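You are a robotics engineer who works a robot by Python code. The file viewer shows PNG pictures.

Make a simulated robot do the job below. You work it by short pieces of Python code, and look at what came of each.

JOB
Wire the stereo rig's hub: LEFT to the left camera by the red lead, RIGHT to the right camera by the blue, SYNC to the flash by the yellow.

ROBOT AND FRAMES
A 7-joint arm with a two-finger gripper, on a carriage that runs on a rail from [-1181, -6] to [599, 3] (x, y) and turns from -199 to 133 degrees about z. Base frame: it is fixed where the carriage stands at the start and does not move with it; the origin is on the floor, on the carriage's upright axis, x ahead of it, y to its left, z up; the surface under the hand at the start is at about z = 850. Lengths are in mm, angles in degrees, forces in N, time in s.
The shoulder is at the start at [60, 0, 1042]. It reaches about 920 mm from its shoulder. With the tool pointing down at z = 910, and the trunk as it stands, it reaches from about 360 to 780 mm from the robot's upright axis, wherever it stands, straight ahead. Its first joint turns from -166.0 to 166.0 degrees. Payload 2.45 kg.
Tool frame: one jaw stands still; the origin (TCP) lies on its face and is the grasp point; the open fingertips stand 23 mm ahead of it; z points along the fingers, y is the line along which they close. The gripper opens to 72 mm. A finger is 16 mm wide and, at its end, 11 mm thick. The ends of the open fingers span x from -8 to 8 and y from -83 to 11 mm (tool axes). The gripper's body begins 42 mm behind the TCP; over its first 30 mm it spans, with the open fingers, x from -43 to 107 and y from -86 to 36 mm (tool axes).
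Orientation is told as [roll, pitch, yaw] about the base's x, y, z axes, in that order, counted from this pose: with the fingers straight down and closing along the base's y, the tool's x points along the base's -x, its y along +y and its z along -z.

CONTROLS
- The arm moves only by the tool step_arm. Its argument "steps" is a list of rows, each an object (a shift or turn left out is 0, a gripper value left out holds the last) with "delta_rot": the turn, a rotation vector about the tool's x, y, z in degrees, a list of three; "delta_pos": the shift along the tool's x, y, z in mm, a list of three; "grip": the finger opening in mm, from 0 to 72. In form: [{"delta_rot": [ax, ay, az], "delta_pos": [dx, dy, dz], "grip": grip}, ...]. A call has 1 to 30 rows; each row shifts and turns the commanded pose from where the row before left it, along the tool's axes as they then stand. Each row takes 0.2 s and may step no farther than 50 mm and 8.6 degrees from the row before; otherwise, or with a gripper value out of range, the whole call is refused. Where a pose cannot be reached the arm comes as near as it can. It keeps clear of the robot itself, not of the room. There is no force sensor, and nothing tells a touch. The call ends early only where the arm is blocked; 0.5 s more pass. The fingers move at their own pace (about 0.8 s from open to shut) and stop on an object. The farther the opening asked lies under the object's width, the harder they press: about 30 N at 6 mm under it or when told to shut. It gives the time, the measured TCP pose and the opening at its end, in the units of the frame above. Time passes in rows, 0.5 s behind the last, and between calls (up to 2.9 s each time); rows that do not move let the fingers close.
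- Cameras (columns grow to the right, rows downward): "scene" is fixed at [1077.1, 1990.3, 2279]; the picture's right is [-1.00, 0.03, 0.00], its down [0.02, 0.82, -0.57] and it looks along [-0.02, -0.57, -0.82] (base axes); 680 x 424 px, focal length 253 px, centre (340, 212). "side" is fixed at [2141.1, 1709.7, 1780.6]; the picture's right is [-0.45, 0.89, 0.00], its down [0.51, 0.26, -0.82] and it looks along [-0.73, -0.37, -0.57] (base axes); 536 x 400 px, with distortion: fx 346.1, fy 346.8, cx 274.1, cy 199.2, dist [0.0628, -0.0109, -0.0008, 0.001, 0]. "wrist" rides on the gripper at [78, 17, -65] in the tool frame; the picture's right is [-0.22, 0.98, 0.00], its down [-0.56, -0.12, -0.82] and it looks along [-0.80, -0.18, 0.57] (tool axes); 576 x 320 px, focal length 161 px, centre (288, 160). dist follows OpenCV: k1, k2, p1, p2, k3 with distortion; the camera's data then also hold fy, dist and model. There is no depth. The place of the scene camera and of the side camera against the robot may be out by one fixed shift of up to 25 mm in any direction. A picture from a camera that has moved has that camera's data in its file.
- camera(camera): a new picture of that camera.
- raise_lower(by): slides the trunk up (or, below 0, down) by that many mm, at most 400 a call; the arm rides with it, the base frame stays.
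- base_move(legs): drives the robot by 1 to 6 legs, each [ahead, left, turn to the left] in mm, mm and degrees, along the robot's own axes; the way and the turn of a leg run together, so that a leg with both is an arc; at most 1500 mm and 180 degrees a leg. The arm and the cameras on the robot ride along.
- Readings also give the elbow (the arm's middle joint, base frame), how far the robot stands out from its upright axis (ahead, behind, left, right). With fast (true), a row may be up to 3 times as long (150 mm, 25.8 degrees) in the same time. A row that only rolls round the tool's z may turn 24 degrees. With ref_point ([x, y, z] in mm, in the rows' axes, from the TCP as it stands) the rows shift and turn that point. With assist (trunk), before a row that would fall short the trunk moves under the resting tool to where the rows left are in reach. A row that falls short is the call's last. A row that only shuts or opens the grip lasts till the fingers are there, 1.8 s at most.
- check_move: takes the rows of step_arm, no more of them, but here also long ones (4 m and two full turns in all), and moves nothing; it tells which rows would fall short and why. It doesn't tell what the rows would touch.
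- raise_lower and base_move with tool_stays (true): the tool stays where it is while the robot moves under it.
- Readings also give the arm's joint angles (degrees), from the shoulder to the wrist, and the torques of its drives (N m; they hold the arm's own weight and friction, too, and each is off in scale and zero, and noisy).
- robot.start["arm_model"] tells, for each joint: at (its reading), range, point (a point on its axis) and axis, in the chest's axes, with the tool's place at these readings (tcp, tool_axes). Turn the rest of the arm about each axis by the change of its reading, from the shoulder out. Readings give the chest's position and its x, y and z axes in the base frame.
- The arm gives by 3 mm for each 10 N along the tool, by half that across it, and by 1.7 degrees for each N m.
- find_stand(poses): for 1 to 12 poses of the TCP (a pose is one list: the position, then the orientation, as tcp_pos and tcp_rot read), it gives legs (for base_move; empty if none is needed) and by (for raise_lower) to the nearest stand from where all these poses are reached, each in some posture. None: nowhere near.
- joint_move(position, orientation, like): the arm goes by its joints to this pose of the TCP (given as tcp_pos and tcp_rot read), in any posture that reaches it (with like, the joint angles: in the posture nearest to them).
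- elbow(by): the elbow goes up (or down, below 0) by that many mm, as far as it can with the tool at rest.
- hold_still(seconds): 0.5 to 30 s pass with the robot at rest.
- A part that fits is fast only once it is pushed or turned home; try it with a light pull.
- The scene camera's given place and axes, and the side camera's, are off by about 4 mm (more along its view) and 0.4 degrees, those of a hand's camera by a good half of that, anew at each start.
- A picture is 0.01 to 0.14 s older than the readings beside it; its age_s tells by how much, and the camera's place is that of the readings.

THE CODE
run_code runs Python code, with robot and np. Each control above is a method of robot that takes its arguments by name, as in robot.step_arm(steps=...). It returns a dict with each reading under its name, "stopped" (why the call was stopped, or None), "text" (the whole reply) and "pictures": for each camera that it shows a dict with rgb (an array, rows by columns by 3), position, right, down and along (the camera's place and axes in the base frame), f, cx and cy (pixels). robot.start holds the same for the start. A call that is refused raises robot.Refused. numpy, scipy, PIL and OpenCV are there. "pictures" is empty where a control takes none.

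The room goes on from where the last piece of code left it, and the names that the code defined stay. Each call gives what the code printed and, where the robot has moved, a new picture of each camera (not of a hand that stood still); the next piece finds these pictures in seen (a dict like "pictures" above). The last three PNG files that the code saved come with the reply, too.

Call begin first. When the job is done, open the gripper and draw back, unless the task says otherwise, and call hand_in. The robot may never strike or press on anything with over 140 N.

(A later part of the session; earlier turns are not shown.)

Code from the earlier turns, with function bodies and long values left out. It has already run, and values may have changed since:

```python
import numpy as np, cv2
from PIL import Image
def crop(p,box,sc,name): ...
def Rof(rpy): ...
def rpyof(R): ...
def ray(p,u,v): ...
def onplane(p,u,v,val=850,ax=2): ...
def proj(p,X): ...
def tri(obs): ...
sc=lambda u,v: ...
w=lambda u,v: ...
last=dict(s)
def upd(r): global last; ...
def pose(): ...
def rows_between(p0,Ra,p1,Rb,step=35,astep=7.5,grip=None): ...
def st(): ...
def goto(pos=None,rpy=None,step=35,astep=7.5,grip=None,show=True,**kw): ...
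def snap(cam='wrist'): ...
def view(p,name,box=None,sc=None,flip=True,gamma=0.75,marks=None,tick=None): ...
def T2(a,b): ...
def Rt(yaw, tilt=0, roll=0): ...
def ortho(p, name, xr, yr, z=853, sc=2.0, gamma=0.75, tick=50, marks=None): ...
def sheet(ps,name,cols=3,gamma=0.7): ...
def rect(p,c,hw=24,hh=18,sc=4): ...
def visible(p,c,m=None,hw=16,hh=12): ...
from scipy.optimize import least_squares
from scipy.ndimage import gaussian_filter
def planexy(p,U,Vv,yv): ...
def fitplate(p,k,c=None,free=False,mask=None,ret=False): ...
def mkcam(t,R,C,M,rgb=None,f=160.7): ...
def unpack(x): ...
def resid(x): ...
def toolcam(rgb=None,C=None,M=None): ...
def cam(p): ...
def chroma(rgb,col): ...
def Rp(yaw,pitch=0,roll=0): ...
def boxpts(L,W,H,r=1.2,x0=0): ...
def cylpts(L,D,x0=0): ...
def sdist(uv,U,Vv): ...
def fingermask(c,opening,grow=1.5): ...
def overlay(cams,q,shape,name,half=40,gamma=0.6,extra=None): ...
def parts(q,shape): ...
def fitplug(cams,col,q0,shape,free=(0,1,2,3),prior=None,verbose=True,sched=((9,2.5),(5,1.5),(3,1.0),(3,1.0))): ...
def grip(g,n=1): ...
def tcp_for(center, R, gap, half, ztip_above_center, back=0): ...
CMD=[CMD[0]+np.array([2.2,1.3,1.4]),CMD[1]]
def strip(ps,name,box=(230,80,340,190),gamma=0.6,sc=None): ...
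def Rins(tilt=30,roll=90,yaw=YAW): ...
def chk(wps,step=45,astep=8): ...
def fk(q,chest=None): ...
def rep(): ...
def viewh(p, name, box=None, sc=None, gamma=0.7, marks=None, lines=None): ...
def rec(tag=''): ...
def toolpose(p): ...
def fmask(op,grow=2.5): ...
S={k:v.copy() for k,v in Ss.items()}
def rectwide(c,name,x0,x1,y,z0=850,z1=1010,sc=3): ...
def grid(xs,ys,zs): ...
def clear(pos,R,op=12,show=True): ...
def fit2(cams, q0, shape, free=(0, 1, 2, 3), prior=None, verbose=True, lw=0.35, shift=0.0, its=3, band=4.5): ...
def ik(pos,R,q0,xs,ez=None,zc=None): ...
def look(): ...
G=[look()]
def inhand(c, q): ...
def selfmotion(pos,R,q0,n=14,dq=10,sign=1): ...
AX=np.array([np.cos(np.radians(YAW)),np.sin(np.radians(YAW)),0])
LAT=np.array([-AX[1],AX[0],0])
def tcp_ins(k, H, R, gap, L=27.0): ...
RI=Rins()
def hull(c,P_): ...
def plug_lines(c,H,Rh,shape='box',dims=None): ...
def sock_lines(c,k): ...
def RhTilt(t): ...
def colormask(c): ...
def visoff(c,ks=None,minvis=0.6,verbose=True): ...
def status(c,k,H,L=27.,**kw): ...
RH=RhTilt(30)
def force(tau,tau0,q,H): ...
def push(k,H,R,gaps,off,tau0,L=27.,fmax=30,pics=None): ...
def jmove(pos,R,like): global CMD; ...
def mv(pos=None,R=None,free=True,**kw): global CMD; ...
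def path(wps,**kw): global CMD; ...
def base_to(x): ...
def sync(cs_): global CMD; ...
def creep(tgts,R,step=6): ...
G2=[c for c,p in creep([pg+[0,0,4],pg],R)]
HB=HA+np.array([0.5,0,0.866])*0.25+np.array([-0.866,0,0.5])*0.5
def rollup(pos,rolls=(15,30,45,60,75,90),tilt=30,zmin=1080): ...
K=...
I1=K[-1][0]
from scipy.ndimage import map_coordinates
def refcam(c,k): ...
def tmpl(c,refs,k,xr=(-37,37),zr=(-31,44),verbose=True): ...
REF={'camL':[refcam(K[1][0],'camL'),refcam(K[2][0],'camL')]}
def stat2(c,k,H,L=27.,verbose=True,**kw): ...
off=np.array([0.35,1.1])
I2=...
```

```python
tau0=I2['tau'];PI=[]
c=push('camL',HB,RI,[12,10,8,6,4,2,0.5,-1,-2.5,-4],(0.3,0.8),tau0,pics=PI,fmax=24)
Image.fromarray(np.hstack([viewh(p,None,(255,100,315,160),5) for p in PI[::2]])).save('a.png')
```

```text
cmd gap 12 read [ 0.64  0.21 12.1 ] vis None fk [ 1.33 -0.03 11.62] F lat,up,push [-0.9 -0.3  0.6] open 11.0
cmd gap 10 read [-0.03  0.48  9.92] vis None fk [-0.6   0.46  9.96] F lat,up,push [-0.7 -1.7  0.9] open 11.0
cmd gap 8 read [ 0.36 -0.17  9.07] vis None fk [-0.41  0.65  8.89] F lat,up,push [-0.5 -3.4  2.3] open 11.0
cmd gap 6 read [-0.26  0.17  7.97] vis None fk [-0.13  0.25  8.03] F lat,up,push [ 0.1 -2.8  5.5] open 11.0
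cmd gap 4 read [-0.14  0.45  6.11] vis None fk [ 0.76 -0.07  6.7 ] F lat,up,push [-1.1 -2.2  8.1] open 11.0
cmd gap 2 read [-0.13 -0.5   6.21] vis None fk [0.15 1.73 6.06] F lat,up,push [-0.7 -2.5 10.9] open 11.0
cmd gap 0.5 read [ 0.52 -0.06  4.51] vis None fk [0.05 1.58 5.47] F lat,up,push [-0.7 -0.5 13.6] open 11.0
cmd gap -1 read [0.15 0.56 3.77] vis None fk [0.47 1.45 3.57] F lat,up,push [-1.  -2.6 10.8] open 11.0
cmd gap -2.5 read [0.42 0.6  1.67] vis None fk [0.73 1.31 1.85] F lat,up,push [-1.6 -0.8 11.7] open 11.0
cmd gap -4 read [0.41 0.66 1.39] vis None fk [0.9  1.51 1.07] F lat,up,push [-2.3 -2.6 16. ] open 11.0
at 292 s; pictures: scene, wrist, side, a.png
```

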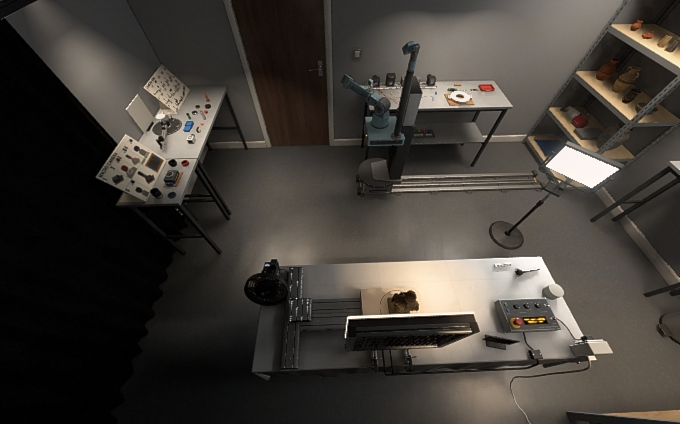

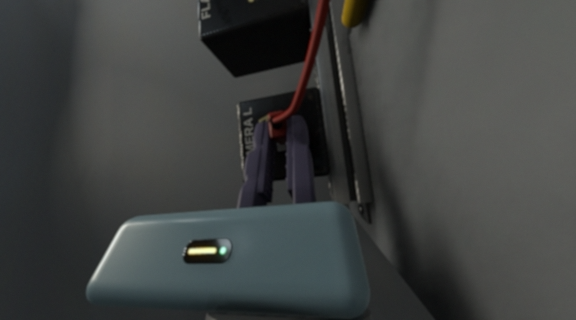

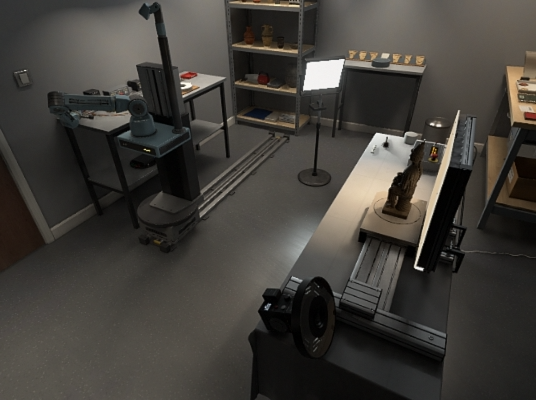

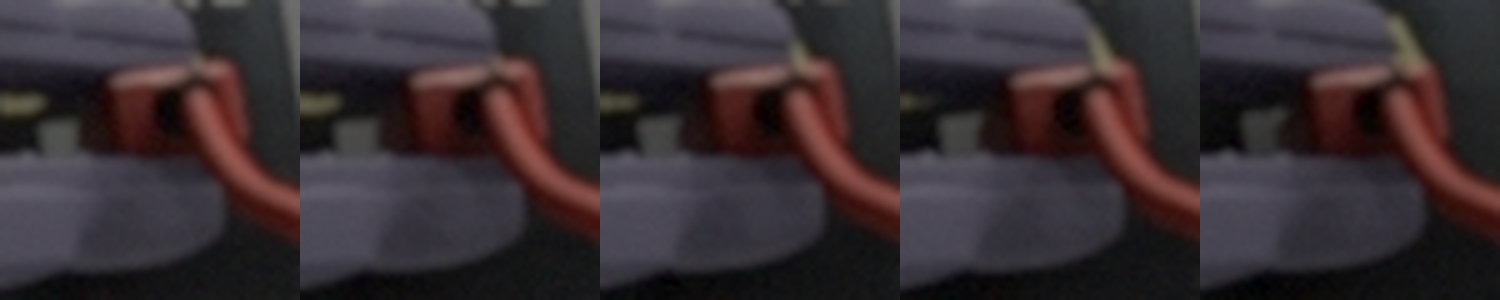

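```python
c=push('camL',HB,RI,[-5.5,-6.8],(0.3,0.8),tau0,fmax=28)
c=push('camL',HB,RI,[-2,1,3,4,1.5],(0.3,0.8),tau0,fmax=28)
def release_h():
    grip(22,1)
    mv(CMD[0]+[0,0,-1.5],free=False,show=False)
    mv(CMD[0]-RI[:,2]*24,step=6,free=False);J1=look()
    mv(CMD[0]-RI[:,2]*15+[0,0,20],step=10);J2=look()
    Image.fromarray(np.hstack([viewh(p,None,(240,50,360,170),6) for p in(J1,J2)])).save('a.png');return J1,J2
JL=release_h()
```

```text
cmd gap -5.5 read [0.46 0.59 1.34] vis None fk [0.18 2.12 1.11] F lat,up,push [-1.6 -3.  19.2] open 11.0
cmd gap -6.8 read [ 0.1  -0.1   1.53] vis None fk [0.94 2.15 1.07] F lat,up,push [-2.2 -3.2 25.7] open 11.0
cmd gap -2 read [0.48 0.48 1.38] vis None fk [1.31 1.75 1.82] F lat,up,push [-0.4 -2.4  9. ] open 11.0
cmd gap 1 read [0.16 0.12 1.69] vis None fk [1.06 1.49 1.79] F lat,up,push [ 0.3 -2.1 -0.2] open 11.0
cmd gap 3 read [0.05 0.16 1.72] vis None fk [0.42 1.15 1.34] F lat,up,push [ 0.4 -2.6 -3.3] open 11.0
cmd gap 4 read [-0.79  0.19  1.27] vis None fk [0.49 1.04 1.25] F lat,up,push [ 0.5 -2.7 -9.1] open 11.0
cmd gap 1.5 read [-0.27  0.61  1.41] vis None fk [0.88 1.49 1.04] F lat,up,push [-0.8 -0.4  1.1] open 11.0
opening 21.7 [630.0, -569.5, 906.5]
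pos [ 652.2 -556.9  904.4] err [ 1.63  1.23 -0.33] rerr [-0.15  0.26  0.06] open 21.7 tau [-0.29, -26.17, -9.15, -2.77, -0.02, -0.7, -0.07]
pos [ 664.5 -548.5  923.4] err [ 0.98  2.05 -1.33] rerr [-0.07  0.31  0.06] open 21.7 tau [0.27, -26.14, -8.99, -3.31, -0.05, -0.61, 0.0]
at 299 s; pictures: scene, wrist, side, a.png
```

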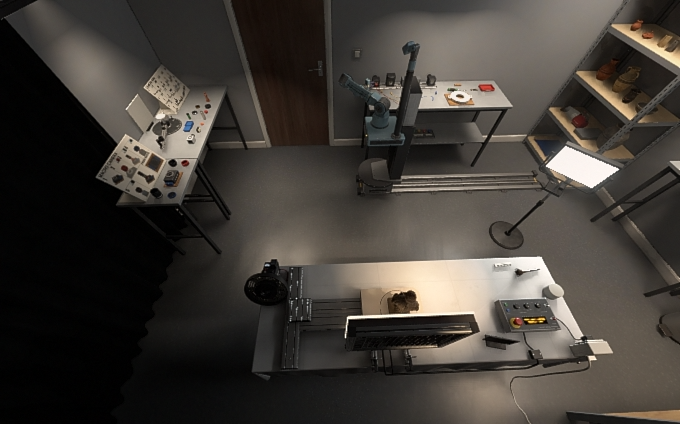

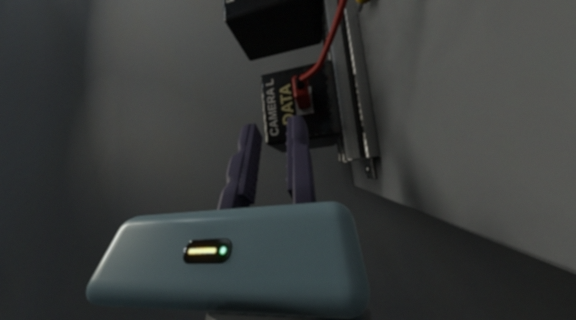

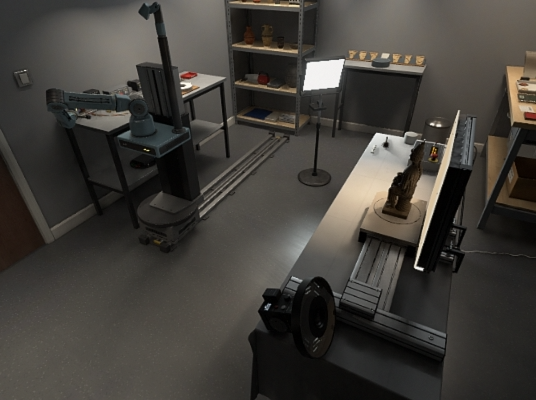

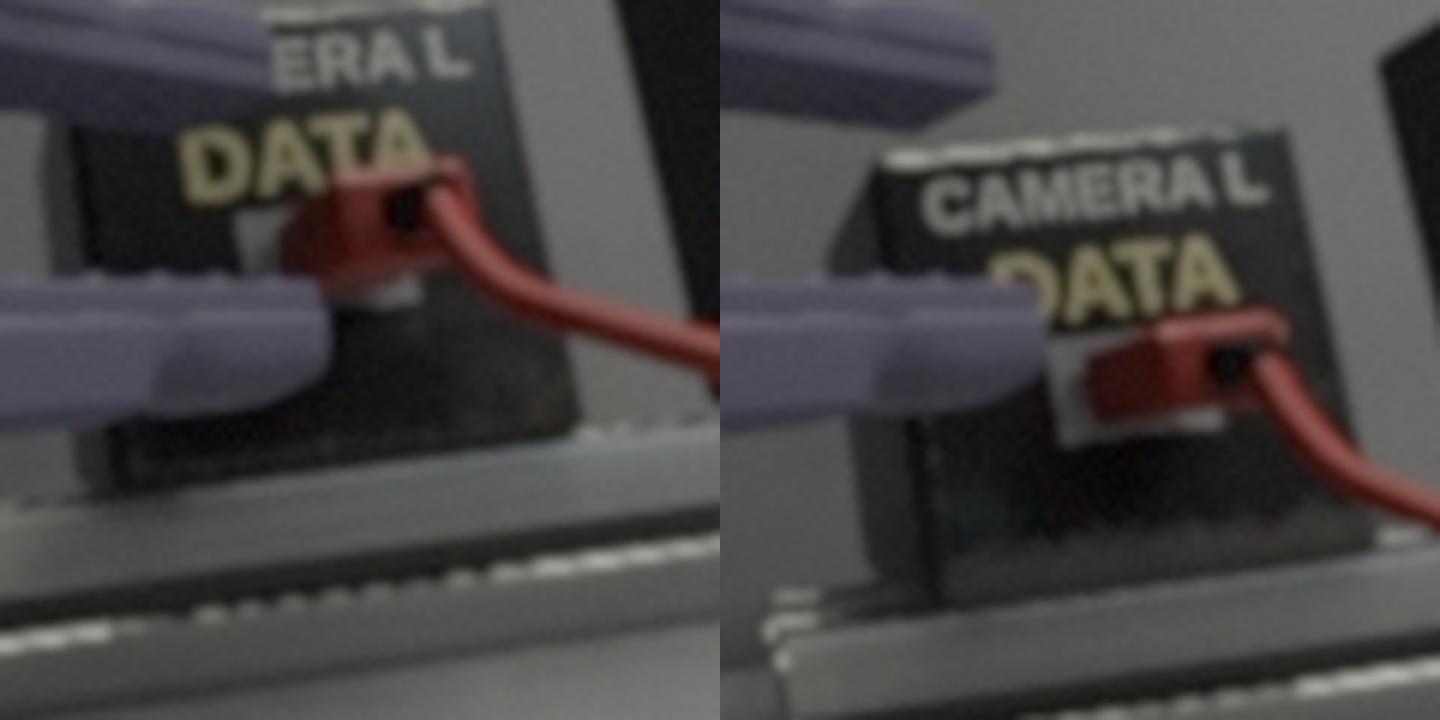

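```python
mv([680,-520,990],step=20);mv([640,-420,1130]);rep()
jmove([640,-380,1150],Rt(-90,-35),[60,25,-42,104,-20,115,-55])
r=upd(robot.base_move(legs=[[-340,0,0]]));CMD=list(pose());rep()
mv([330,-370,1100],Rt(-90,-40),grip=72,wait=2);W6=look();ortho(W6,'b.png',(0,720),(-640,-180))
mv([470,-370,1080],Rt(-90,-35));W7=look();ortho(W7,'c.png',(0,720),(-640,-180));view(snap('side'),'a.png',(55,60,205,140),flip=False);
```

```text
pos [ 681.8 -519.5  988.5] err [ 1.8  0.5 -1.5] rerr [-0.14  0.2   0.05] open 21.7 tau [-0.32, -24.44, -9.14, -3.96, -0.19, -0.63, -0.02]
pos [ 640.3 -420.2 1131.6] err [ 0.3 -0.2  1.6] rerr [0.08 0.04 0.14] open 21.7 tau [0.5, -16.49, -6.81, -7.12, -0.09, -0.73, -0.1]
   fk [ 640.93 -420.43 1131.51] elbow [ 912. -101. 1335.] ax6 [ 0.   -0.99  0.15] q [14.3, 42.1, -68.9, 132.1, 108.1, -56.5, -100.0]
   fk [ 640.22 -379.9  1149.53] elbow [ 743. -188. 1390.] ax6 [ 0.38 -0.35 -0.86] q [55.5, 28.1, -50.7, 95.7, -33.0, 124.8, -64.1]
[ 0.5  1.3 -1. ]
   fk [ 305.65 -380.47 1150.12] elbow [ 409. -190. 1391.] ax6 [ 0.38 -0.35 -0.86] q [55.4, 28.1, -50.8, 95.8, -33.0, 124.8, -64.1]
pos [ 328.5 -369.1 1097.9] err [-1.5  0.9 -2.1] rerr [ 0.   -0.08  0.14] open 72.0 tau [0.08, -20.81, -4.21, -10.11, -0.24, 0.39, 0.03]
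pos [ 469.5 -370.7 1079.7] err [-0.5 -0.7 -0.3] rerr [-0.3  -0.25 -0.07] open 72.0 tau [0.99, -20.15, -4.03, -9.73, -0.1, 0.48, 0.12]
a.png box [55, 60, 205, 140] sc 9.333 size (1400, 746)
at 313 s; pictures: scene, wrist, side, b.png, c.png, a.png
```

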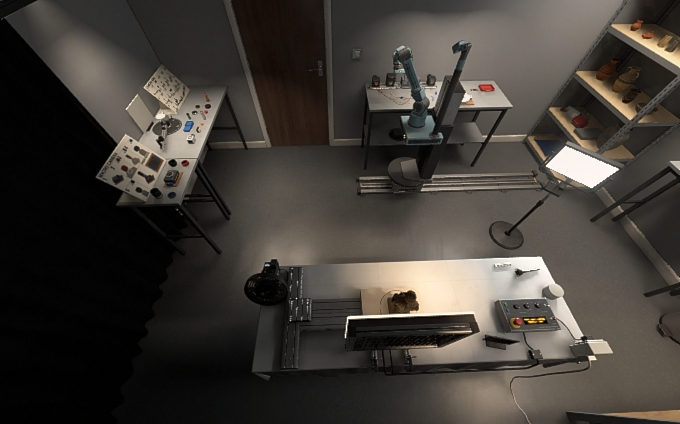

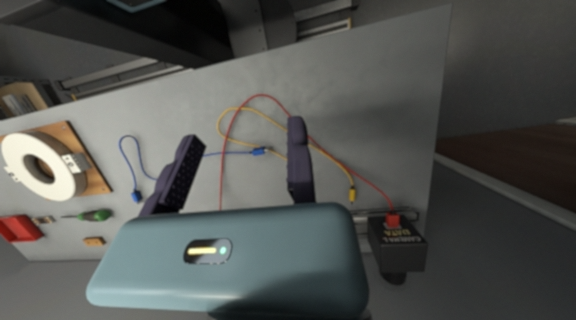

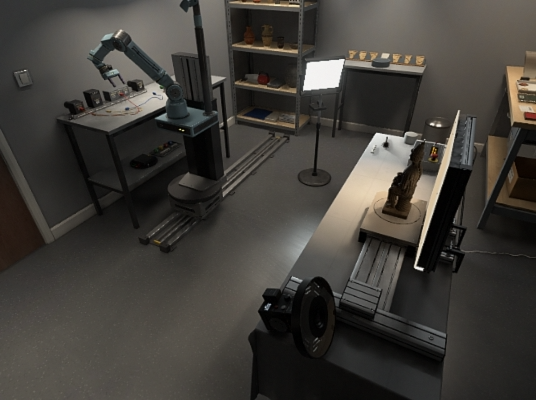

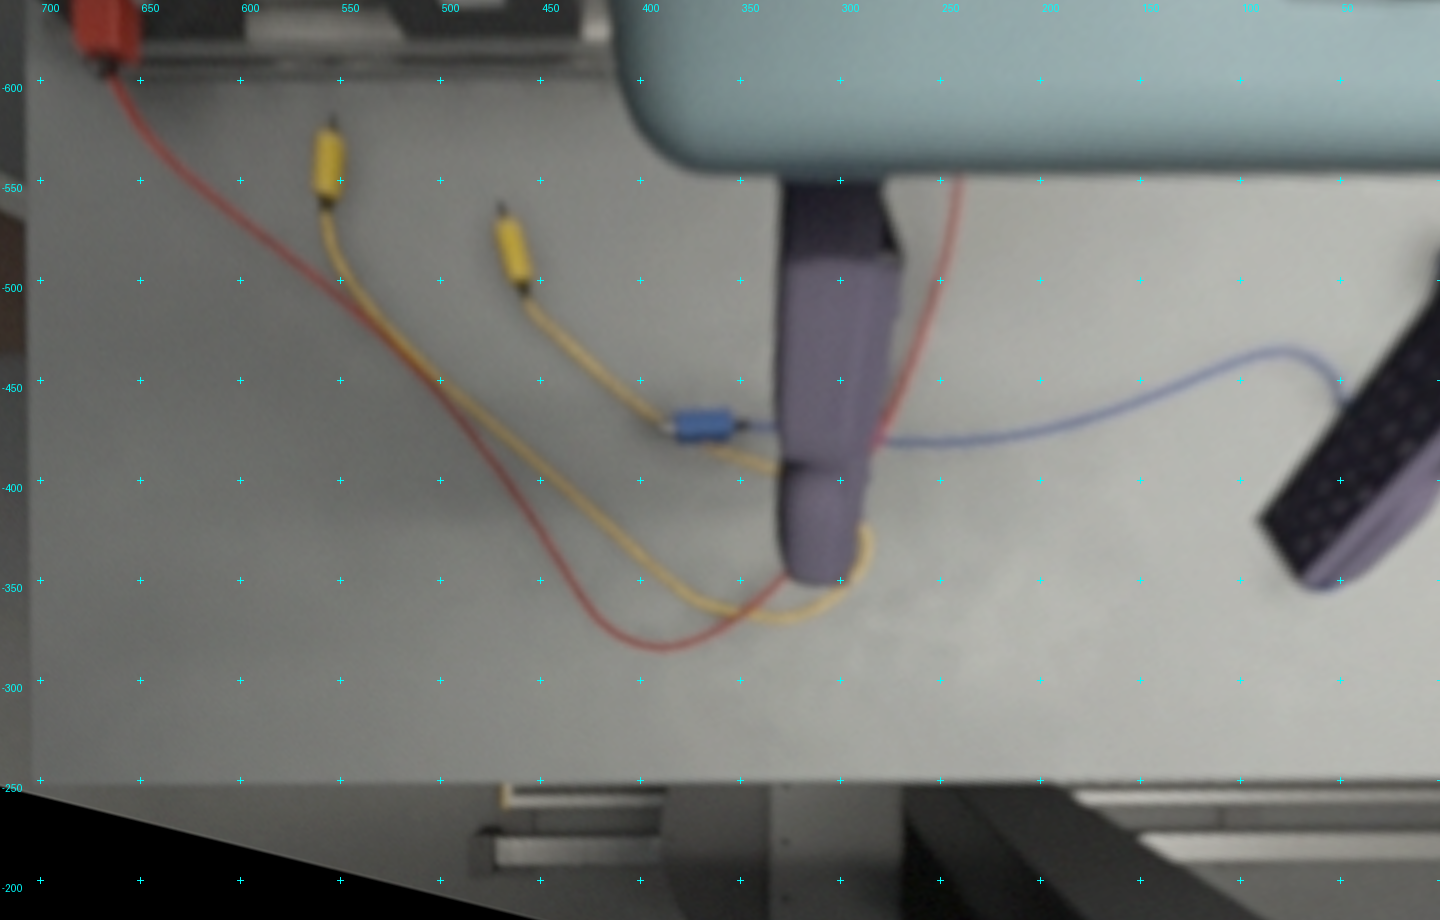

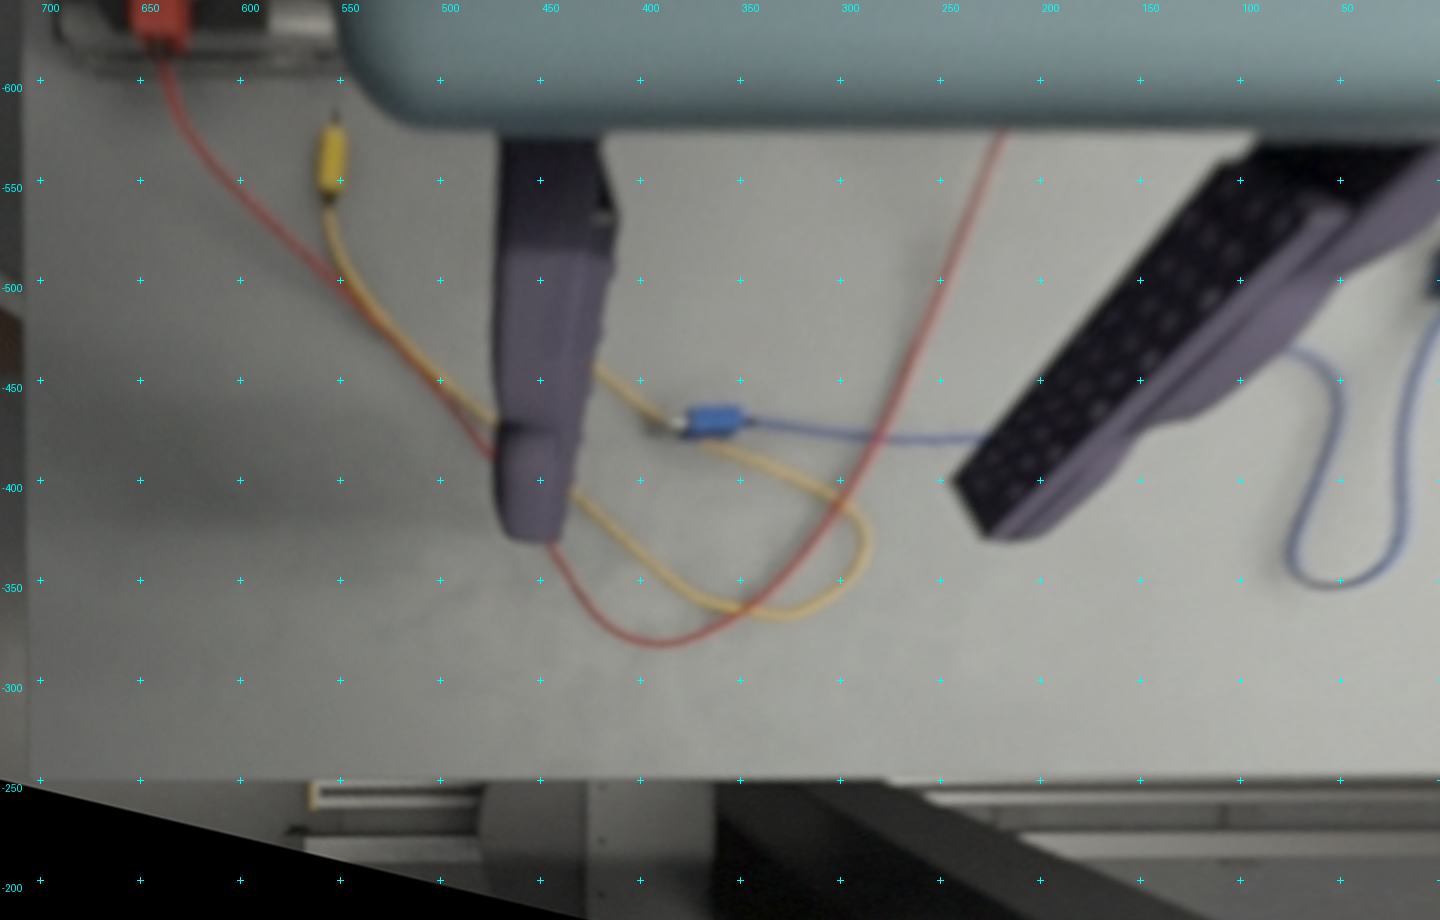

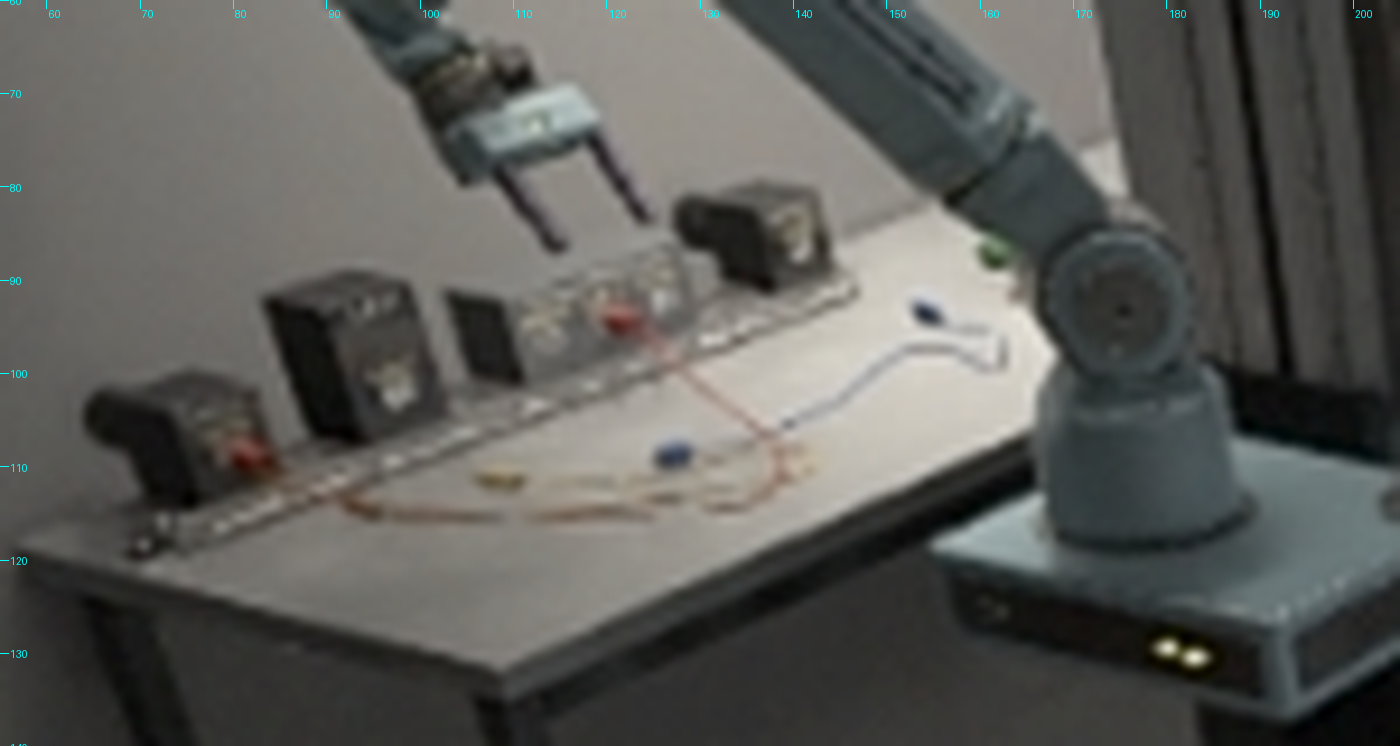

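```python
path([([400,-420,960],Rt(-45,-10))],grip=24);mv([385,-432,915],Rt(-50,0));Q1=look()
mv([368,-421,905],Rt(6,0));Q2=look();rep()
cs=[Q1,Q2]
q=fit2(cs,[367,-427,861,6,8,92,27.5,16.5,11],'box',free=range(6),shift=0.1);overlay(cs,q,'box','a.png');view(Q2,'b.png');
```

```text
pos [ 398.2 -419.6  957.8] err [-1.8  0.4 -2.2] rerr [-0.21  0.07  0.03] open 23.6 q [44.7, 36.5, -42.6, 113.9, 8.8, 56.4, -70.5]
pos [ 385.2 -431.8  914.4] err [ 0.2  0.2 -0.6] rerr [0.22 0.05 0.3 ] open 23.6 tau [0.07, -22.06, -3.74, -8.02, 0.17, -0.01, 0.0]
pos [ 367.3 -421.   904.9] err [-0.7  0.  -0.1] rerr [ 0.06  0.41 -0.1 ] open 23.6 tau [-0.13, -22.49, -1.57, -7.36, 0.24, 0.01, -0.01]
   fk [ 367.6  -420.73  905.57] elbow [ 395. -243. 1360.] ax6 [ 0.81 -0.3  -0.5 ] q [68.6, 34.1, -17.6, 121.8, 13.3, 31.3, -116.3]
fit2 [ 367.07 -425.43  861.37    5.03    8.75   99.66   27.5    16.5    11.  ] rms 0.112 shifts [[0.0, 0.1], [-0.8, -0.0]]
b.png box [0, 0, 576, 320] sc 2.431 size (1400, 777)
at 318 s; pictures: scene, wrist, side, a.png, b.png
```

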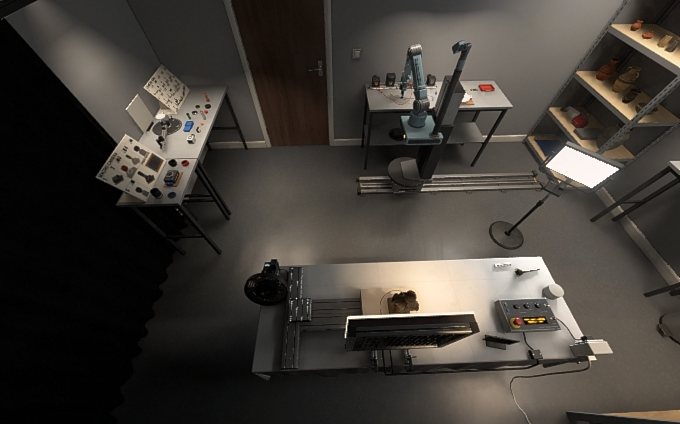

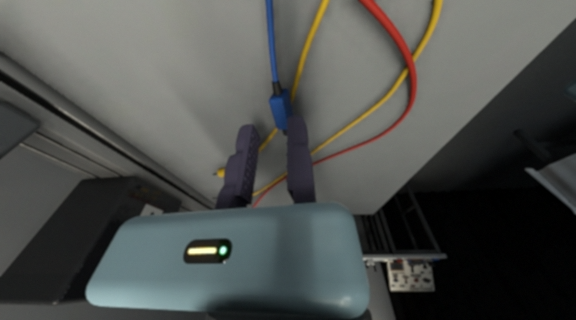

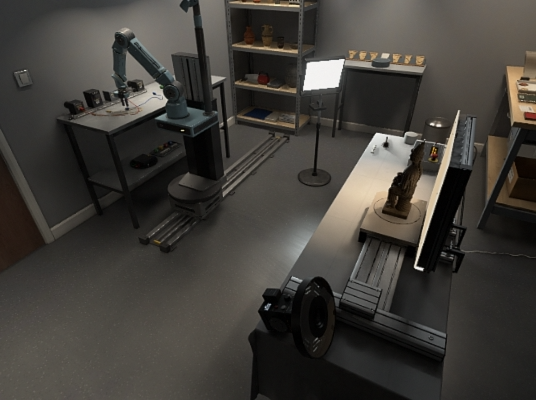

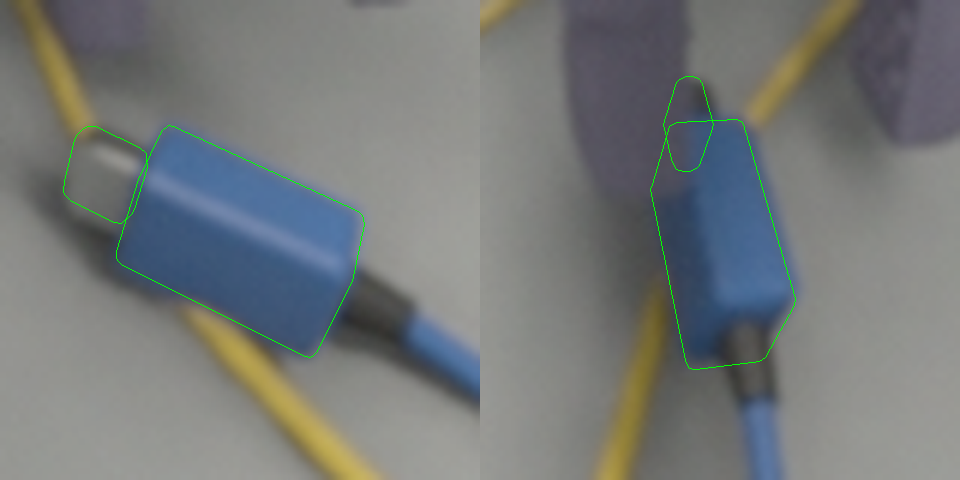

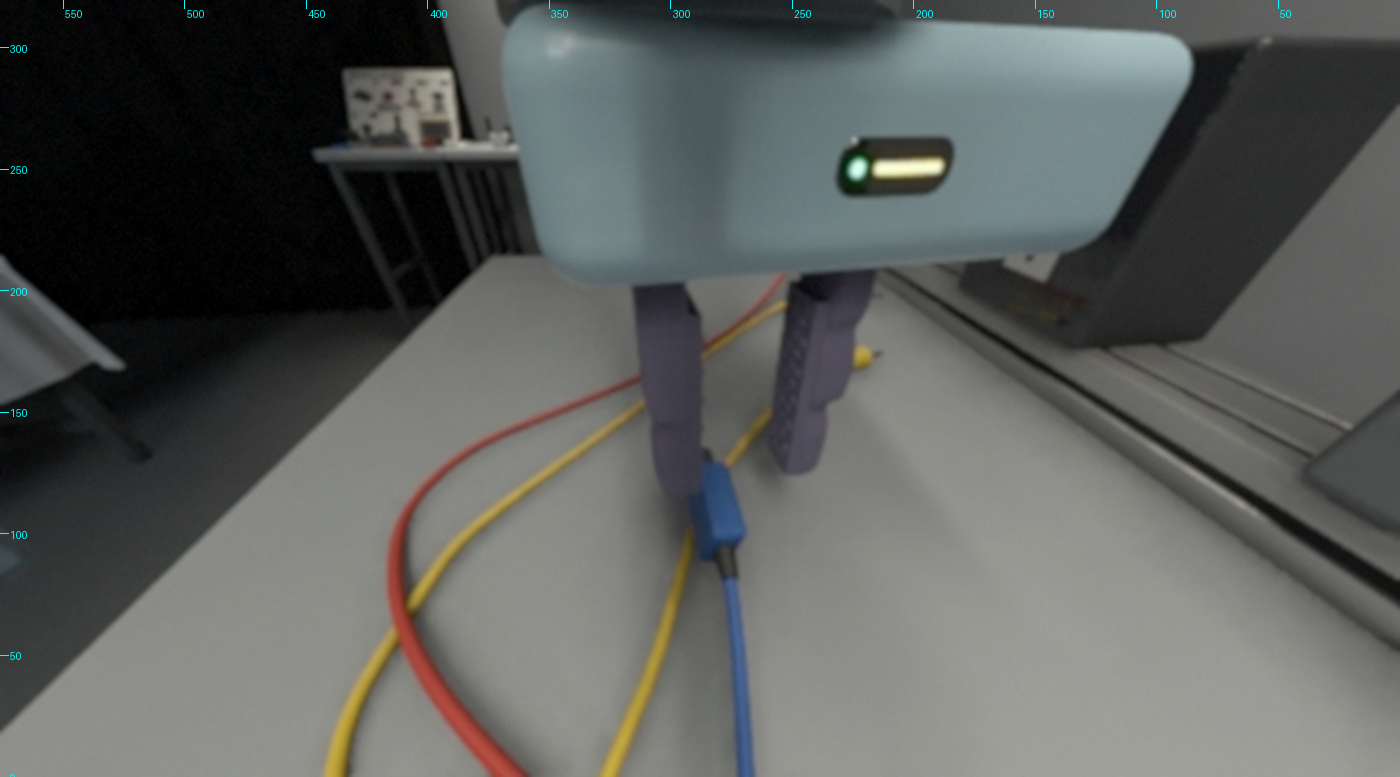

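```python
R=Rt(5.5,9);pg=tcp_for([367,-425.8,861.3],R,2,5.5,-2,0)
mv(pg+[0,0,15],R);mv(pg,step=6);L=[look()];grip(0,2);L.append(look())
R2=Rt(-80,0);p2=tcp_for([350,-512,858.5],R2,0,5.5,-1.3,0);clear(p2,R2)
path([(pg+[0,0,14],R),([365,-465,895],Rt(-40,4)),(p2+[0,0,12],R2)],step=15);mv(p2,step=5);L.append(look())
grip(22,1);L.append(look());mv(p2+R2[:,1]*2);mv(p2+R2[:,1]*2+[0,0,30],step=12);Q3=look();L.append(Q3);strip(L,'a.png',(230,80,330,180))
mv([345,-520,905],Rt(-120,0),grip=30);Q4=look()
cs=[Q3,Q4];q=fit2(cs,[350,-512,858.5,-80,0,90,27.5,16.5,11],'box',free=range(6),shift=0.1);overlay(cs,q,'box','b.png')
```

```text
pos [ 364.  -418.7  898.1] err [ 1.3  -0.02  1.08] rerr [-0.11  0.09 -0.02] open 23.6 tau [0.7, -21.91, -0.34, -7.01, 0.23, 0.04, 0.0]
pos [ 362.7 -418.3  883.5] err [0.   0.38 1.48] rerr [-0.11  0.27 -0.21] open 23.6 tau [0.07, -22.32, -0.21, -7.11, 0.18, 0.16, -0.06]
opening 10.8 [362.7, -418.3, 883.4]
clear [('fingers', 'table', 6.9)]
pos [ 356.4 -511.7  892.2] err [ 0.98 -0.66  0.  ] rerr [-0.26 -0.25  0.1 ] open 10.8 q [57.9, 49.2, -40.4, 103.6, 31.2, 51.7, -55.9]
pos [ 356.3 -511.2  880.5] err [ 0.88 -0.16  0.3 ] rerr [-0.26 -0.25  0.1 ] open 10.8 tau [1.31, -25.36, -5.72, -7.08, 0.12, 0.05, -0.08]
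opening 21.5 [355.9, -512.3, 880.2]
pos [ 357.4 -510.5  880.7] err [0.01 0.2  0.5 ] rerr [-0.21 -0.2   0.08] open 21.5 tau [-0.07, -25.36, -5.99, -8.06, 0.07, 0.09, 0.0]
pos [ 358.5 -511.7  909.6] err [ 1.11 -1.   -0.6 ] rerr [-0.17 -0.16 -0.04] open 21.5 tau [1.02, -24.85, -5.6, -8.58, -0.01, 0.17, -0.05]
pos [ 345.  -521.6  904.3] err [ 0.  -1.6 -0.7] rerr [ 0.17 -0.1  -0.2 ] open 29.4 tau [0.31, -25.85, -6.69, -7.86, 0.0, 0.16, -0.1]
fit2 [ 349.08 -514.43  859.    -88.72    2.49   86.29   27.5    16.5    11.  ] rms 0.143 shifts [[-0.1, -3.3], [0.0, 0.2]]
at 330 s; pictures: scene, wrist, side, a.png, b.png
```

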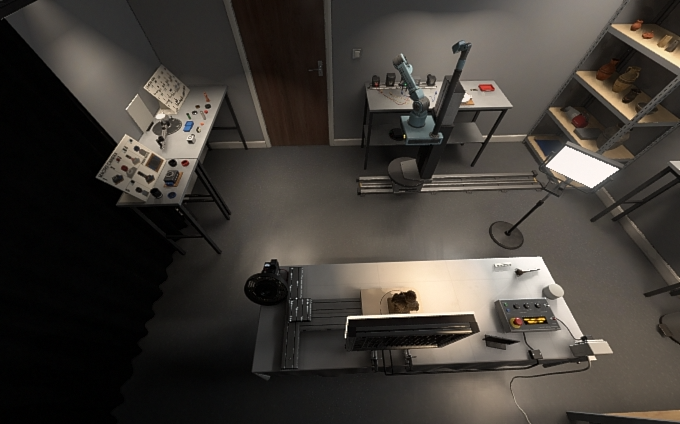

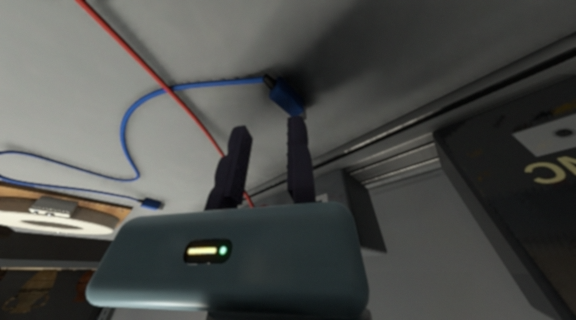

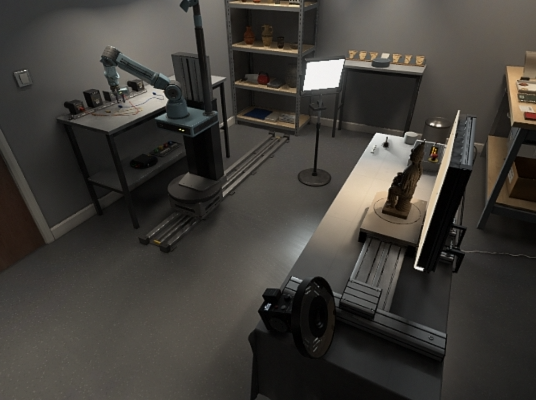

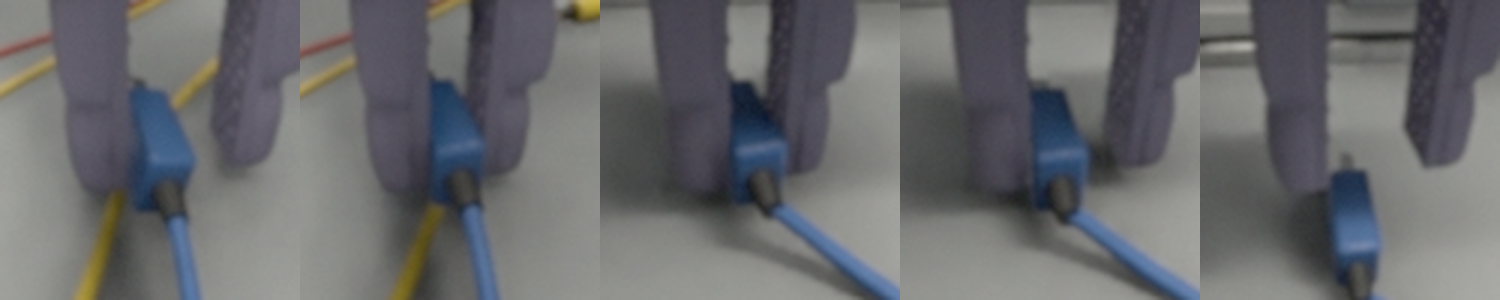

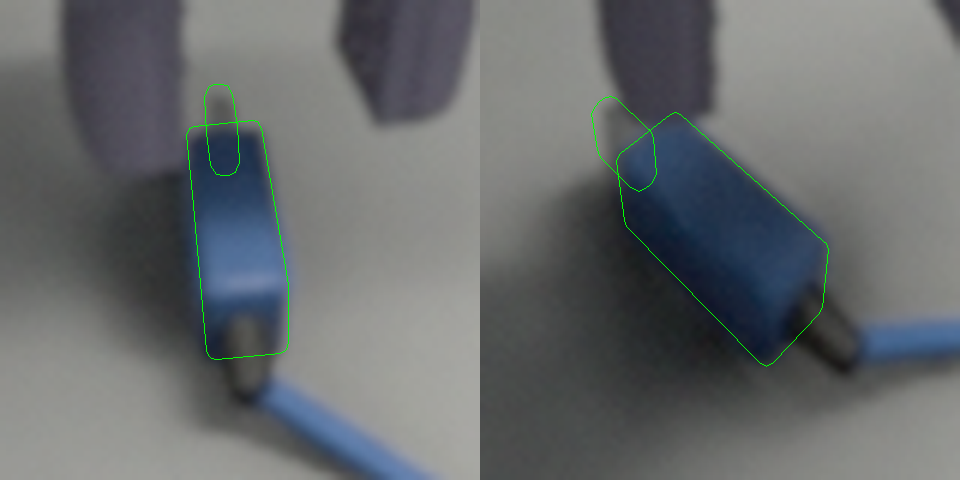

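```python
R=Rt(-165,15);p=np.array([335,-535,903]);clear(p,R,40)
mv([345,-525,915],Rt(-150,5),grip=50);mv(p,R);Q5=look()
mv([350,-510,925],Rt(-110,15),grip=24)
R=Rt(-88.7,30);pg=tcp_for([349,-513,858.4],R,1.2,5.5,-2.2,0.5);clear(pg,R)
mv(pg+[0,0,35],R);Q6=look();mv(pg+[0,0,18]);Q7=look();rep()
cs=[Q3,Q4,Q5,Q6,Q7]
q=fitplug(cs,'blue',[349,-513,858.5,-88,0,90,27.5,17,11.3],'box',free=range(6));overlay(cs,q,'box','a.png')
q2=fit2(cs,[349,-513,858.4,-88.7,0,90,27.5,16.5,11],'box',free=(0,1,3,4),shift=0.1);overlay(cs,q2,'box','b.png')
```

```text
clear []
pos [ 344.8 -524.   915.5] err [-0.2  1.   0.5] rerr [0.17 0.1  0.18] open 49.6 tau [0.32, -25.09, -7.85, -6.45, 0.05, 0.11, -0.16]
pos [ 335.1 -535.4  904.8] err [ 0.1 -0.4  1.8] rerr [ 0.05 -0.19 -0.1 ] open 49.6 tau [0.16, -25.22, -9.0, -5.06, -0.02, -0.03, -0.09]
pos [ 350.9 -510.   924.6] err [ 0.9  0.  -0.4] rerr [ 0.  -0.   0.2] open 23.6 tau [0.02, -22.39, -6.81, -7.57, 0.1, -0.04, -0.07]
clear [('cam', 'table', 8.7), ('fingers', 'table', 1.9)]
pos [ 355.2 -501.6  910.5] err [-0.23 -0.75 -0.62] rerr [0.1  0.18 0.  ] open 23.6 tau [-0.3, -21.51, -4.81, -6.8, 0.4, 0.29, -0.14]
pos [ 356.7 -501.8  894.4] err [ 1.27 -0.95  0.28] rerr [ 0.08  0.14 -0.2 ] open 23.6 tau [-0.63, -22.55, -5.13, -5.99, 0.33, 0.22, -0.14]
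   fk [ 356.36 -500.8   893.9 ] elbow [ 480. -257. 1310.] ax6 [-0.3  -0.95 -0.03] q [52.2, 45.2, -41.9, 124.3, 112.4, 29.9, -111.9]
blue [ 349.27 -514.7   859.14  -90.64   -0.57   91.22   27.5    17.     11.3 ] rms 0.229
fit2 [ 349.42 -514.79  858.4   -90.01    0.75   90.     27.5    16.5    11.  ] rms 0.142 shifts [[0.0, -4.0], [-0.4, 0.3], [0.3, 1.8], [-0.5, -0.1], [0.1, 0.8]]
at 336 s; pictures: scene, wrist, side, a.png, b.png
```

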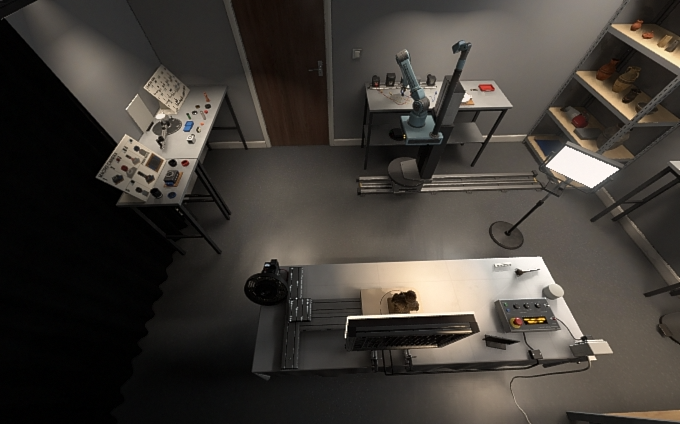

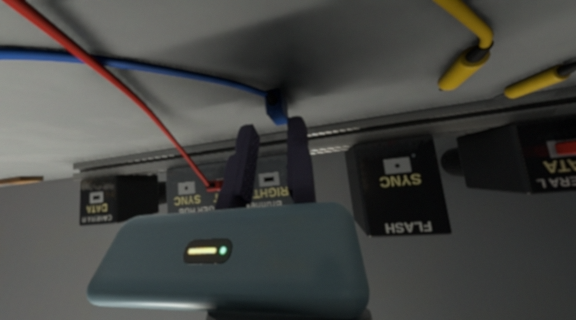

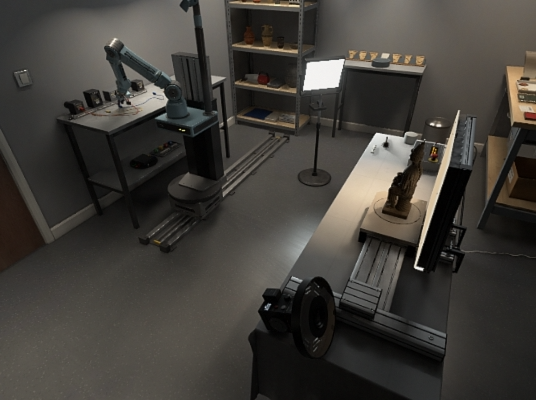

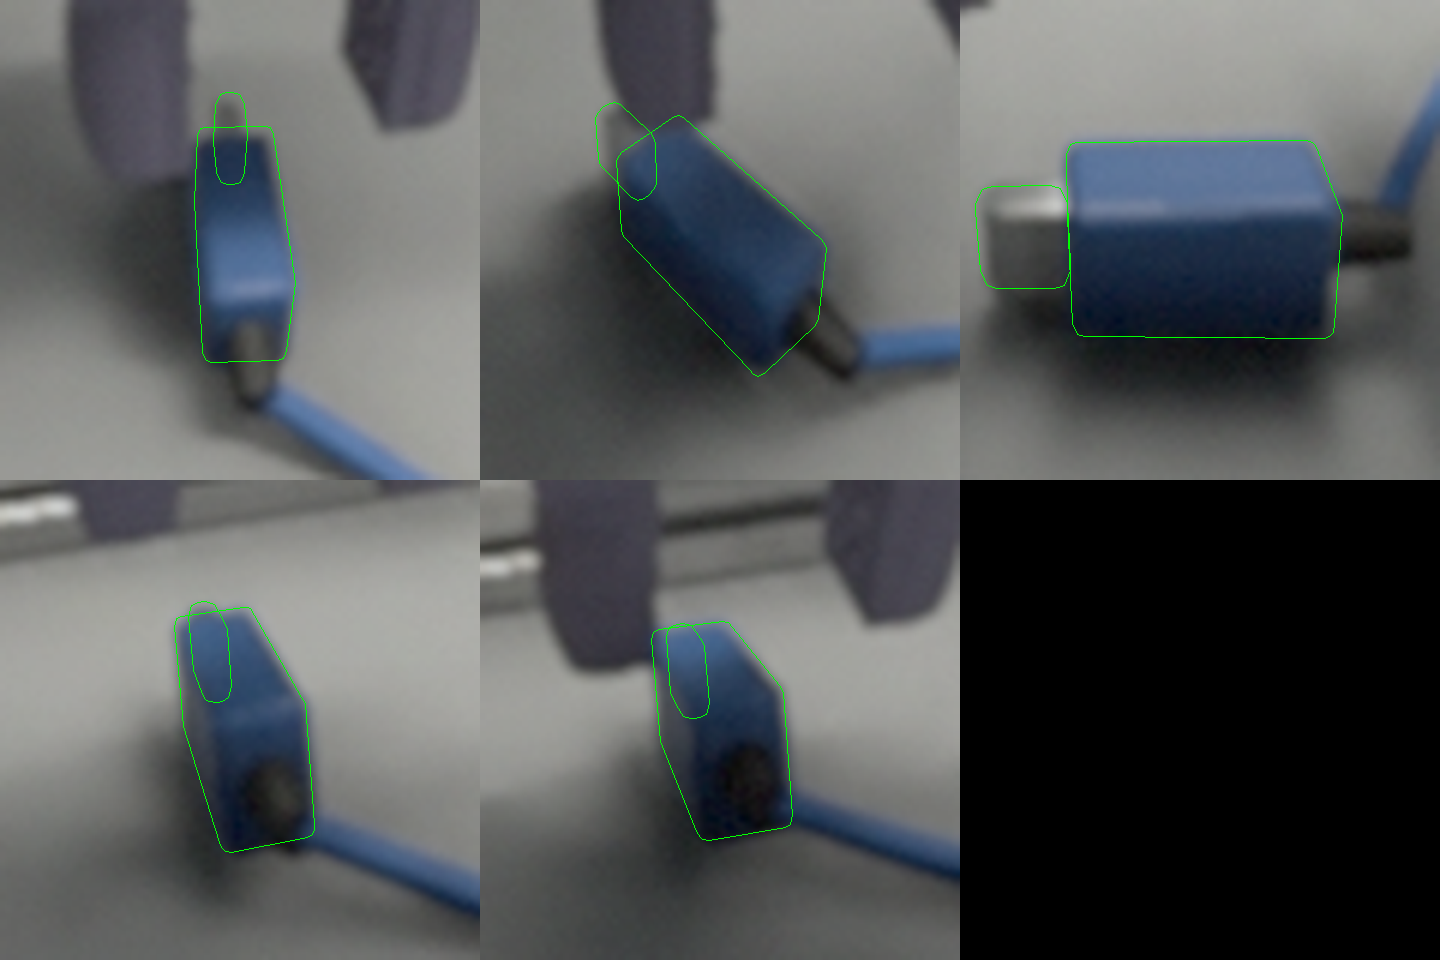

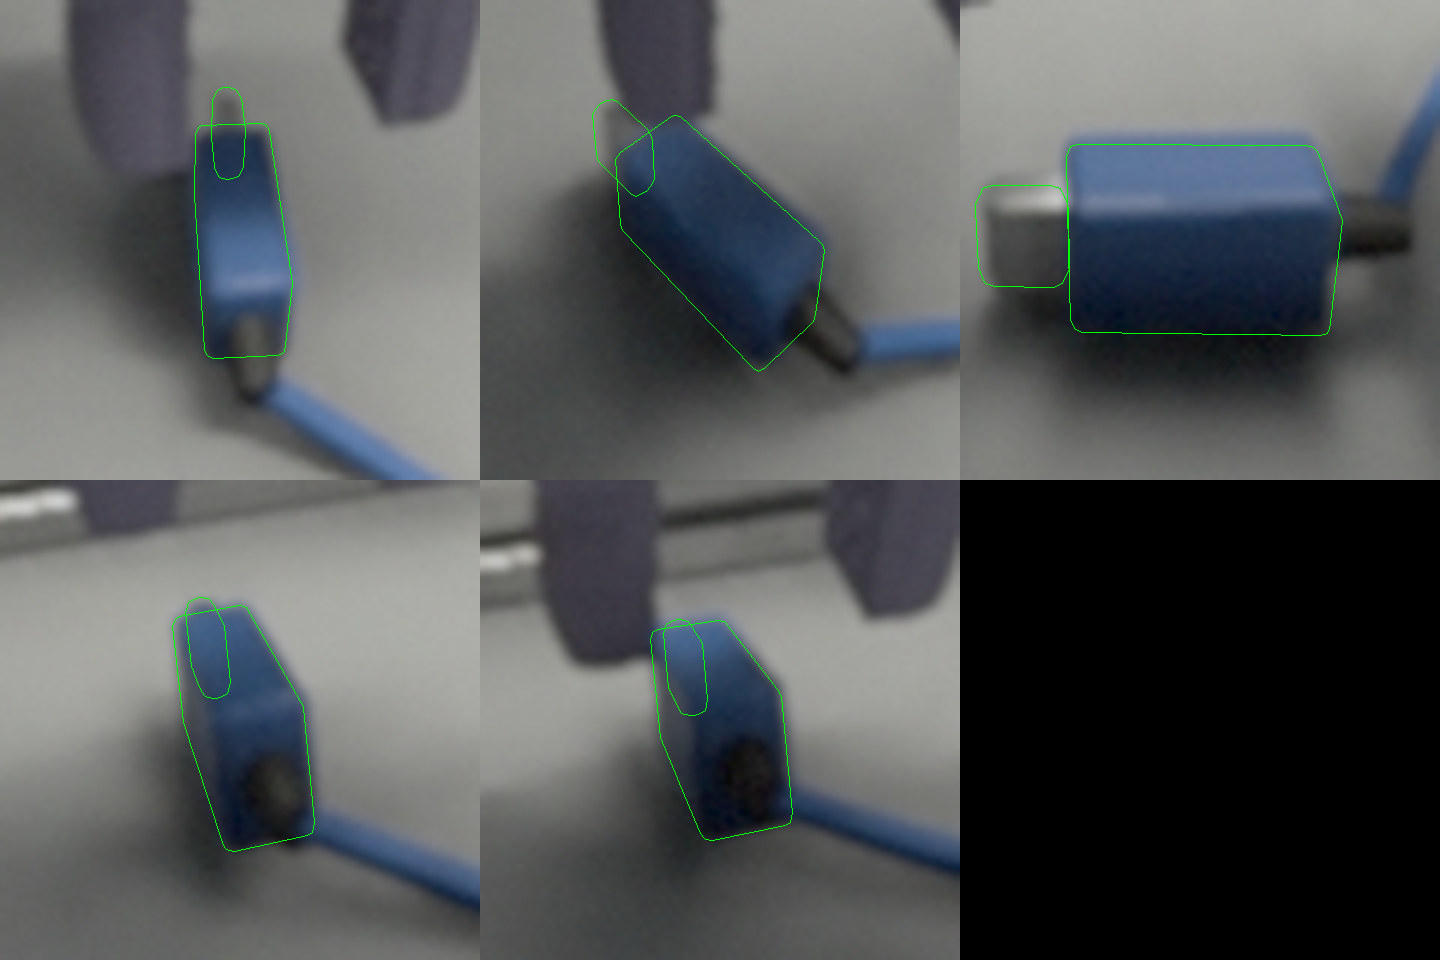

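```python
pc=np.array([349.3,-514.7,858.4]);R=Rt(-90.3,30);pg=tcp_for(pc,R,1.2,5.5,-2.2,0.5)
sync(creep([pg+[0,0,16],pg+[0,0,13],pg+[0,0,10]],R))
G3=[c for c,p in creep([pg+[0,0,4],pg],R)]
grip(0,2);G3.append(look())
for c in G3: print(c['t'],c['fk'][0],c['tau'])
mv(CMD[0]+[0,0,20],step=7);G3.append(look());print(inhand(G3[2],np.array([*pc,-90.3,0,90])))
strip([G[4],G2[3],G3[2],G3[3]],'a.png',(255,105,305,155))
mv([345,-480,965],Rins(30,0),step=15);base_to(410)
rollup([345,-480,965],zmin=1030);viewh(snap(),'b.png');
```

```text
sync [-0.41 -0.66 -0.67]
opening 10.9 [358.4, -502.2, 877.0]
[ 356.53 -502.86  880.32] [ 356.67 -501.75  880.69] [  0.23 -22.03  -5.23  -6.39   0.28   0.3   -0.12]
[ 355.6  -502.25  876.01] [ 357.12 -501.39  875.76] [ -0.47 -23.29  -6.03  -6.15   0.37   0.3   -0.16]
[ 357.86 -502.46  876.64] [ 357.81 -501.39  876.68] [  0.12 -23.06  -5.77  -6.02   0.33   0.22  -0.14]
pos [ 355.4 -501.6  897.3] err [-0.66  1.14  1.18] rerr [ 0.1 -0.   0.1] open 10.9 tau [-0.03, -21.72, -4.52, -7.1, 0.28, 0.25, -0.11]
(array([-1.56, -8.49, 21.93]), array([[-0.87, -0.5 ,  0.  ],
       [-0.  , -0.  , -1.  ],
       [ 0.5 , -0.87,  0.  ]]))
pos [ 346.1 -478.7  964.7] err [ 1.1  1.3 -0.3] rerr [ 0.2   0.17 -0.14] open 10.9 tau [0.13, -19.45, -3.33, -8.41, 0.14, 0.07, -0.14]
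   fk [ 343.13 -479.27  965.93] elbow [ 509. -246. 1366.] ax6 [-0.32 -0.95 -0.03] q [74.9, 33.9, -42.7, 123.8, 85.0, 35.1, -111.7]
base [407.3, 1.1, 0.1] [-1.82  0.64 -1.04]
15   fk [ 343.42 -479.9   965.58] elbow [ 556. -247. 1356.] ax6 [-0.47 -0.88  0.05] q [64.4, 36.6, -49.6, 125.9, 102.5, 23.5, -123.5]
30   fk [ 341.76 -478.48  965.75] elbow [ 639. -259. 1307.] ax6 [-0.62 -0.76  0.2 ] q [50.6, 47.3, -63.7, 128.0, 120.3, 23.0, -137.4]
45   fk [ 342.49 -479.51  965.06] elbow [ 718. -267. 1224.] ax6 [-0.58 -0.73  0.36] q [41.4, 62.2, -73.9, 128.7, 128.7, 23.2, -140.1]
60   fk [ 343.39 -479.24  965.34] elbow [ 768. -262. 1129.] ax6 [-0.48 -0.72  0.51] q [36.0, 77.0, -80.1, 129.1, 136.2, 21.8, -141.5]
75   fk [ 343.85 -479.79  965.69] elbow [ 790. -248. 1020.] ax6 [-0.29 -0.77  0.57] q [32.5, 92.5, -85.5, 128.6, 137.9, 18.9, -136.7]
at 353 s; pictures: scene, wrist, side, a.png, b.png
```

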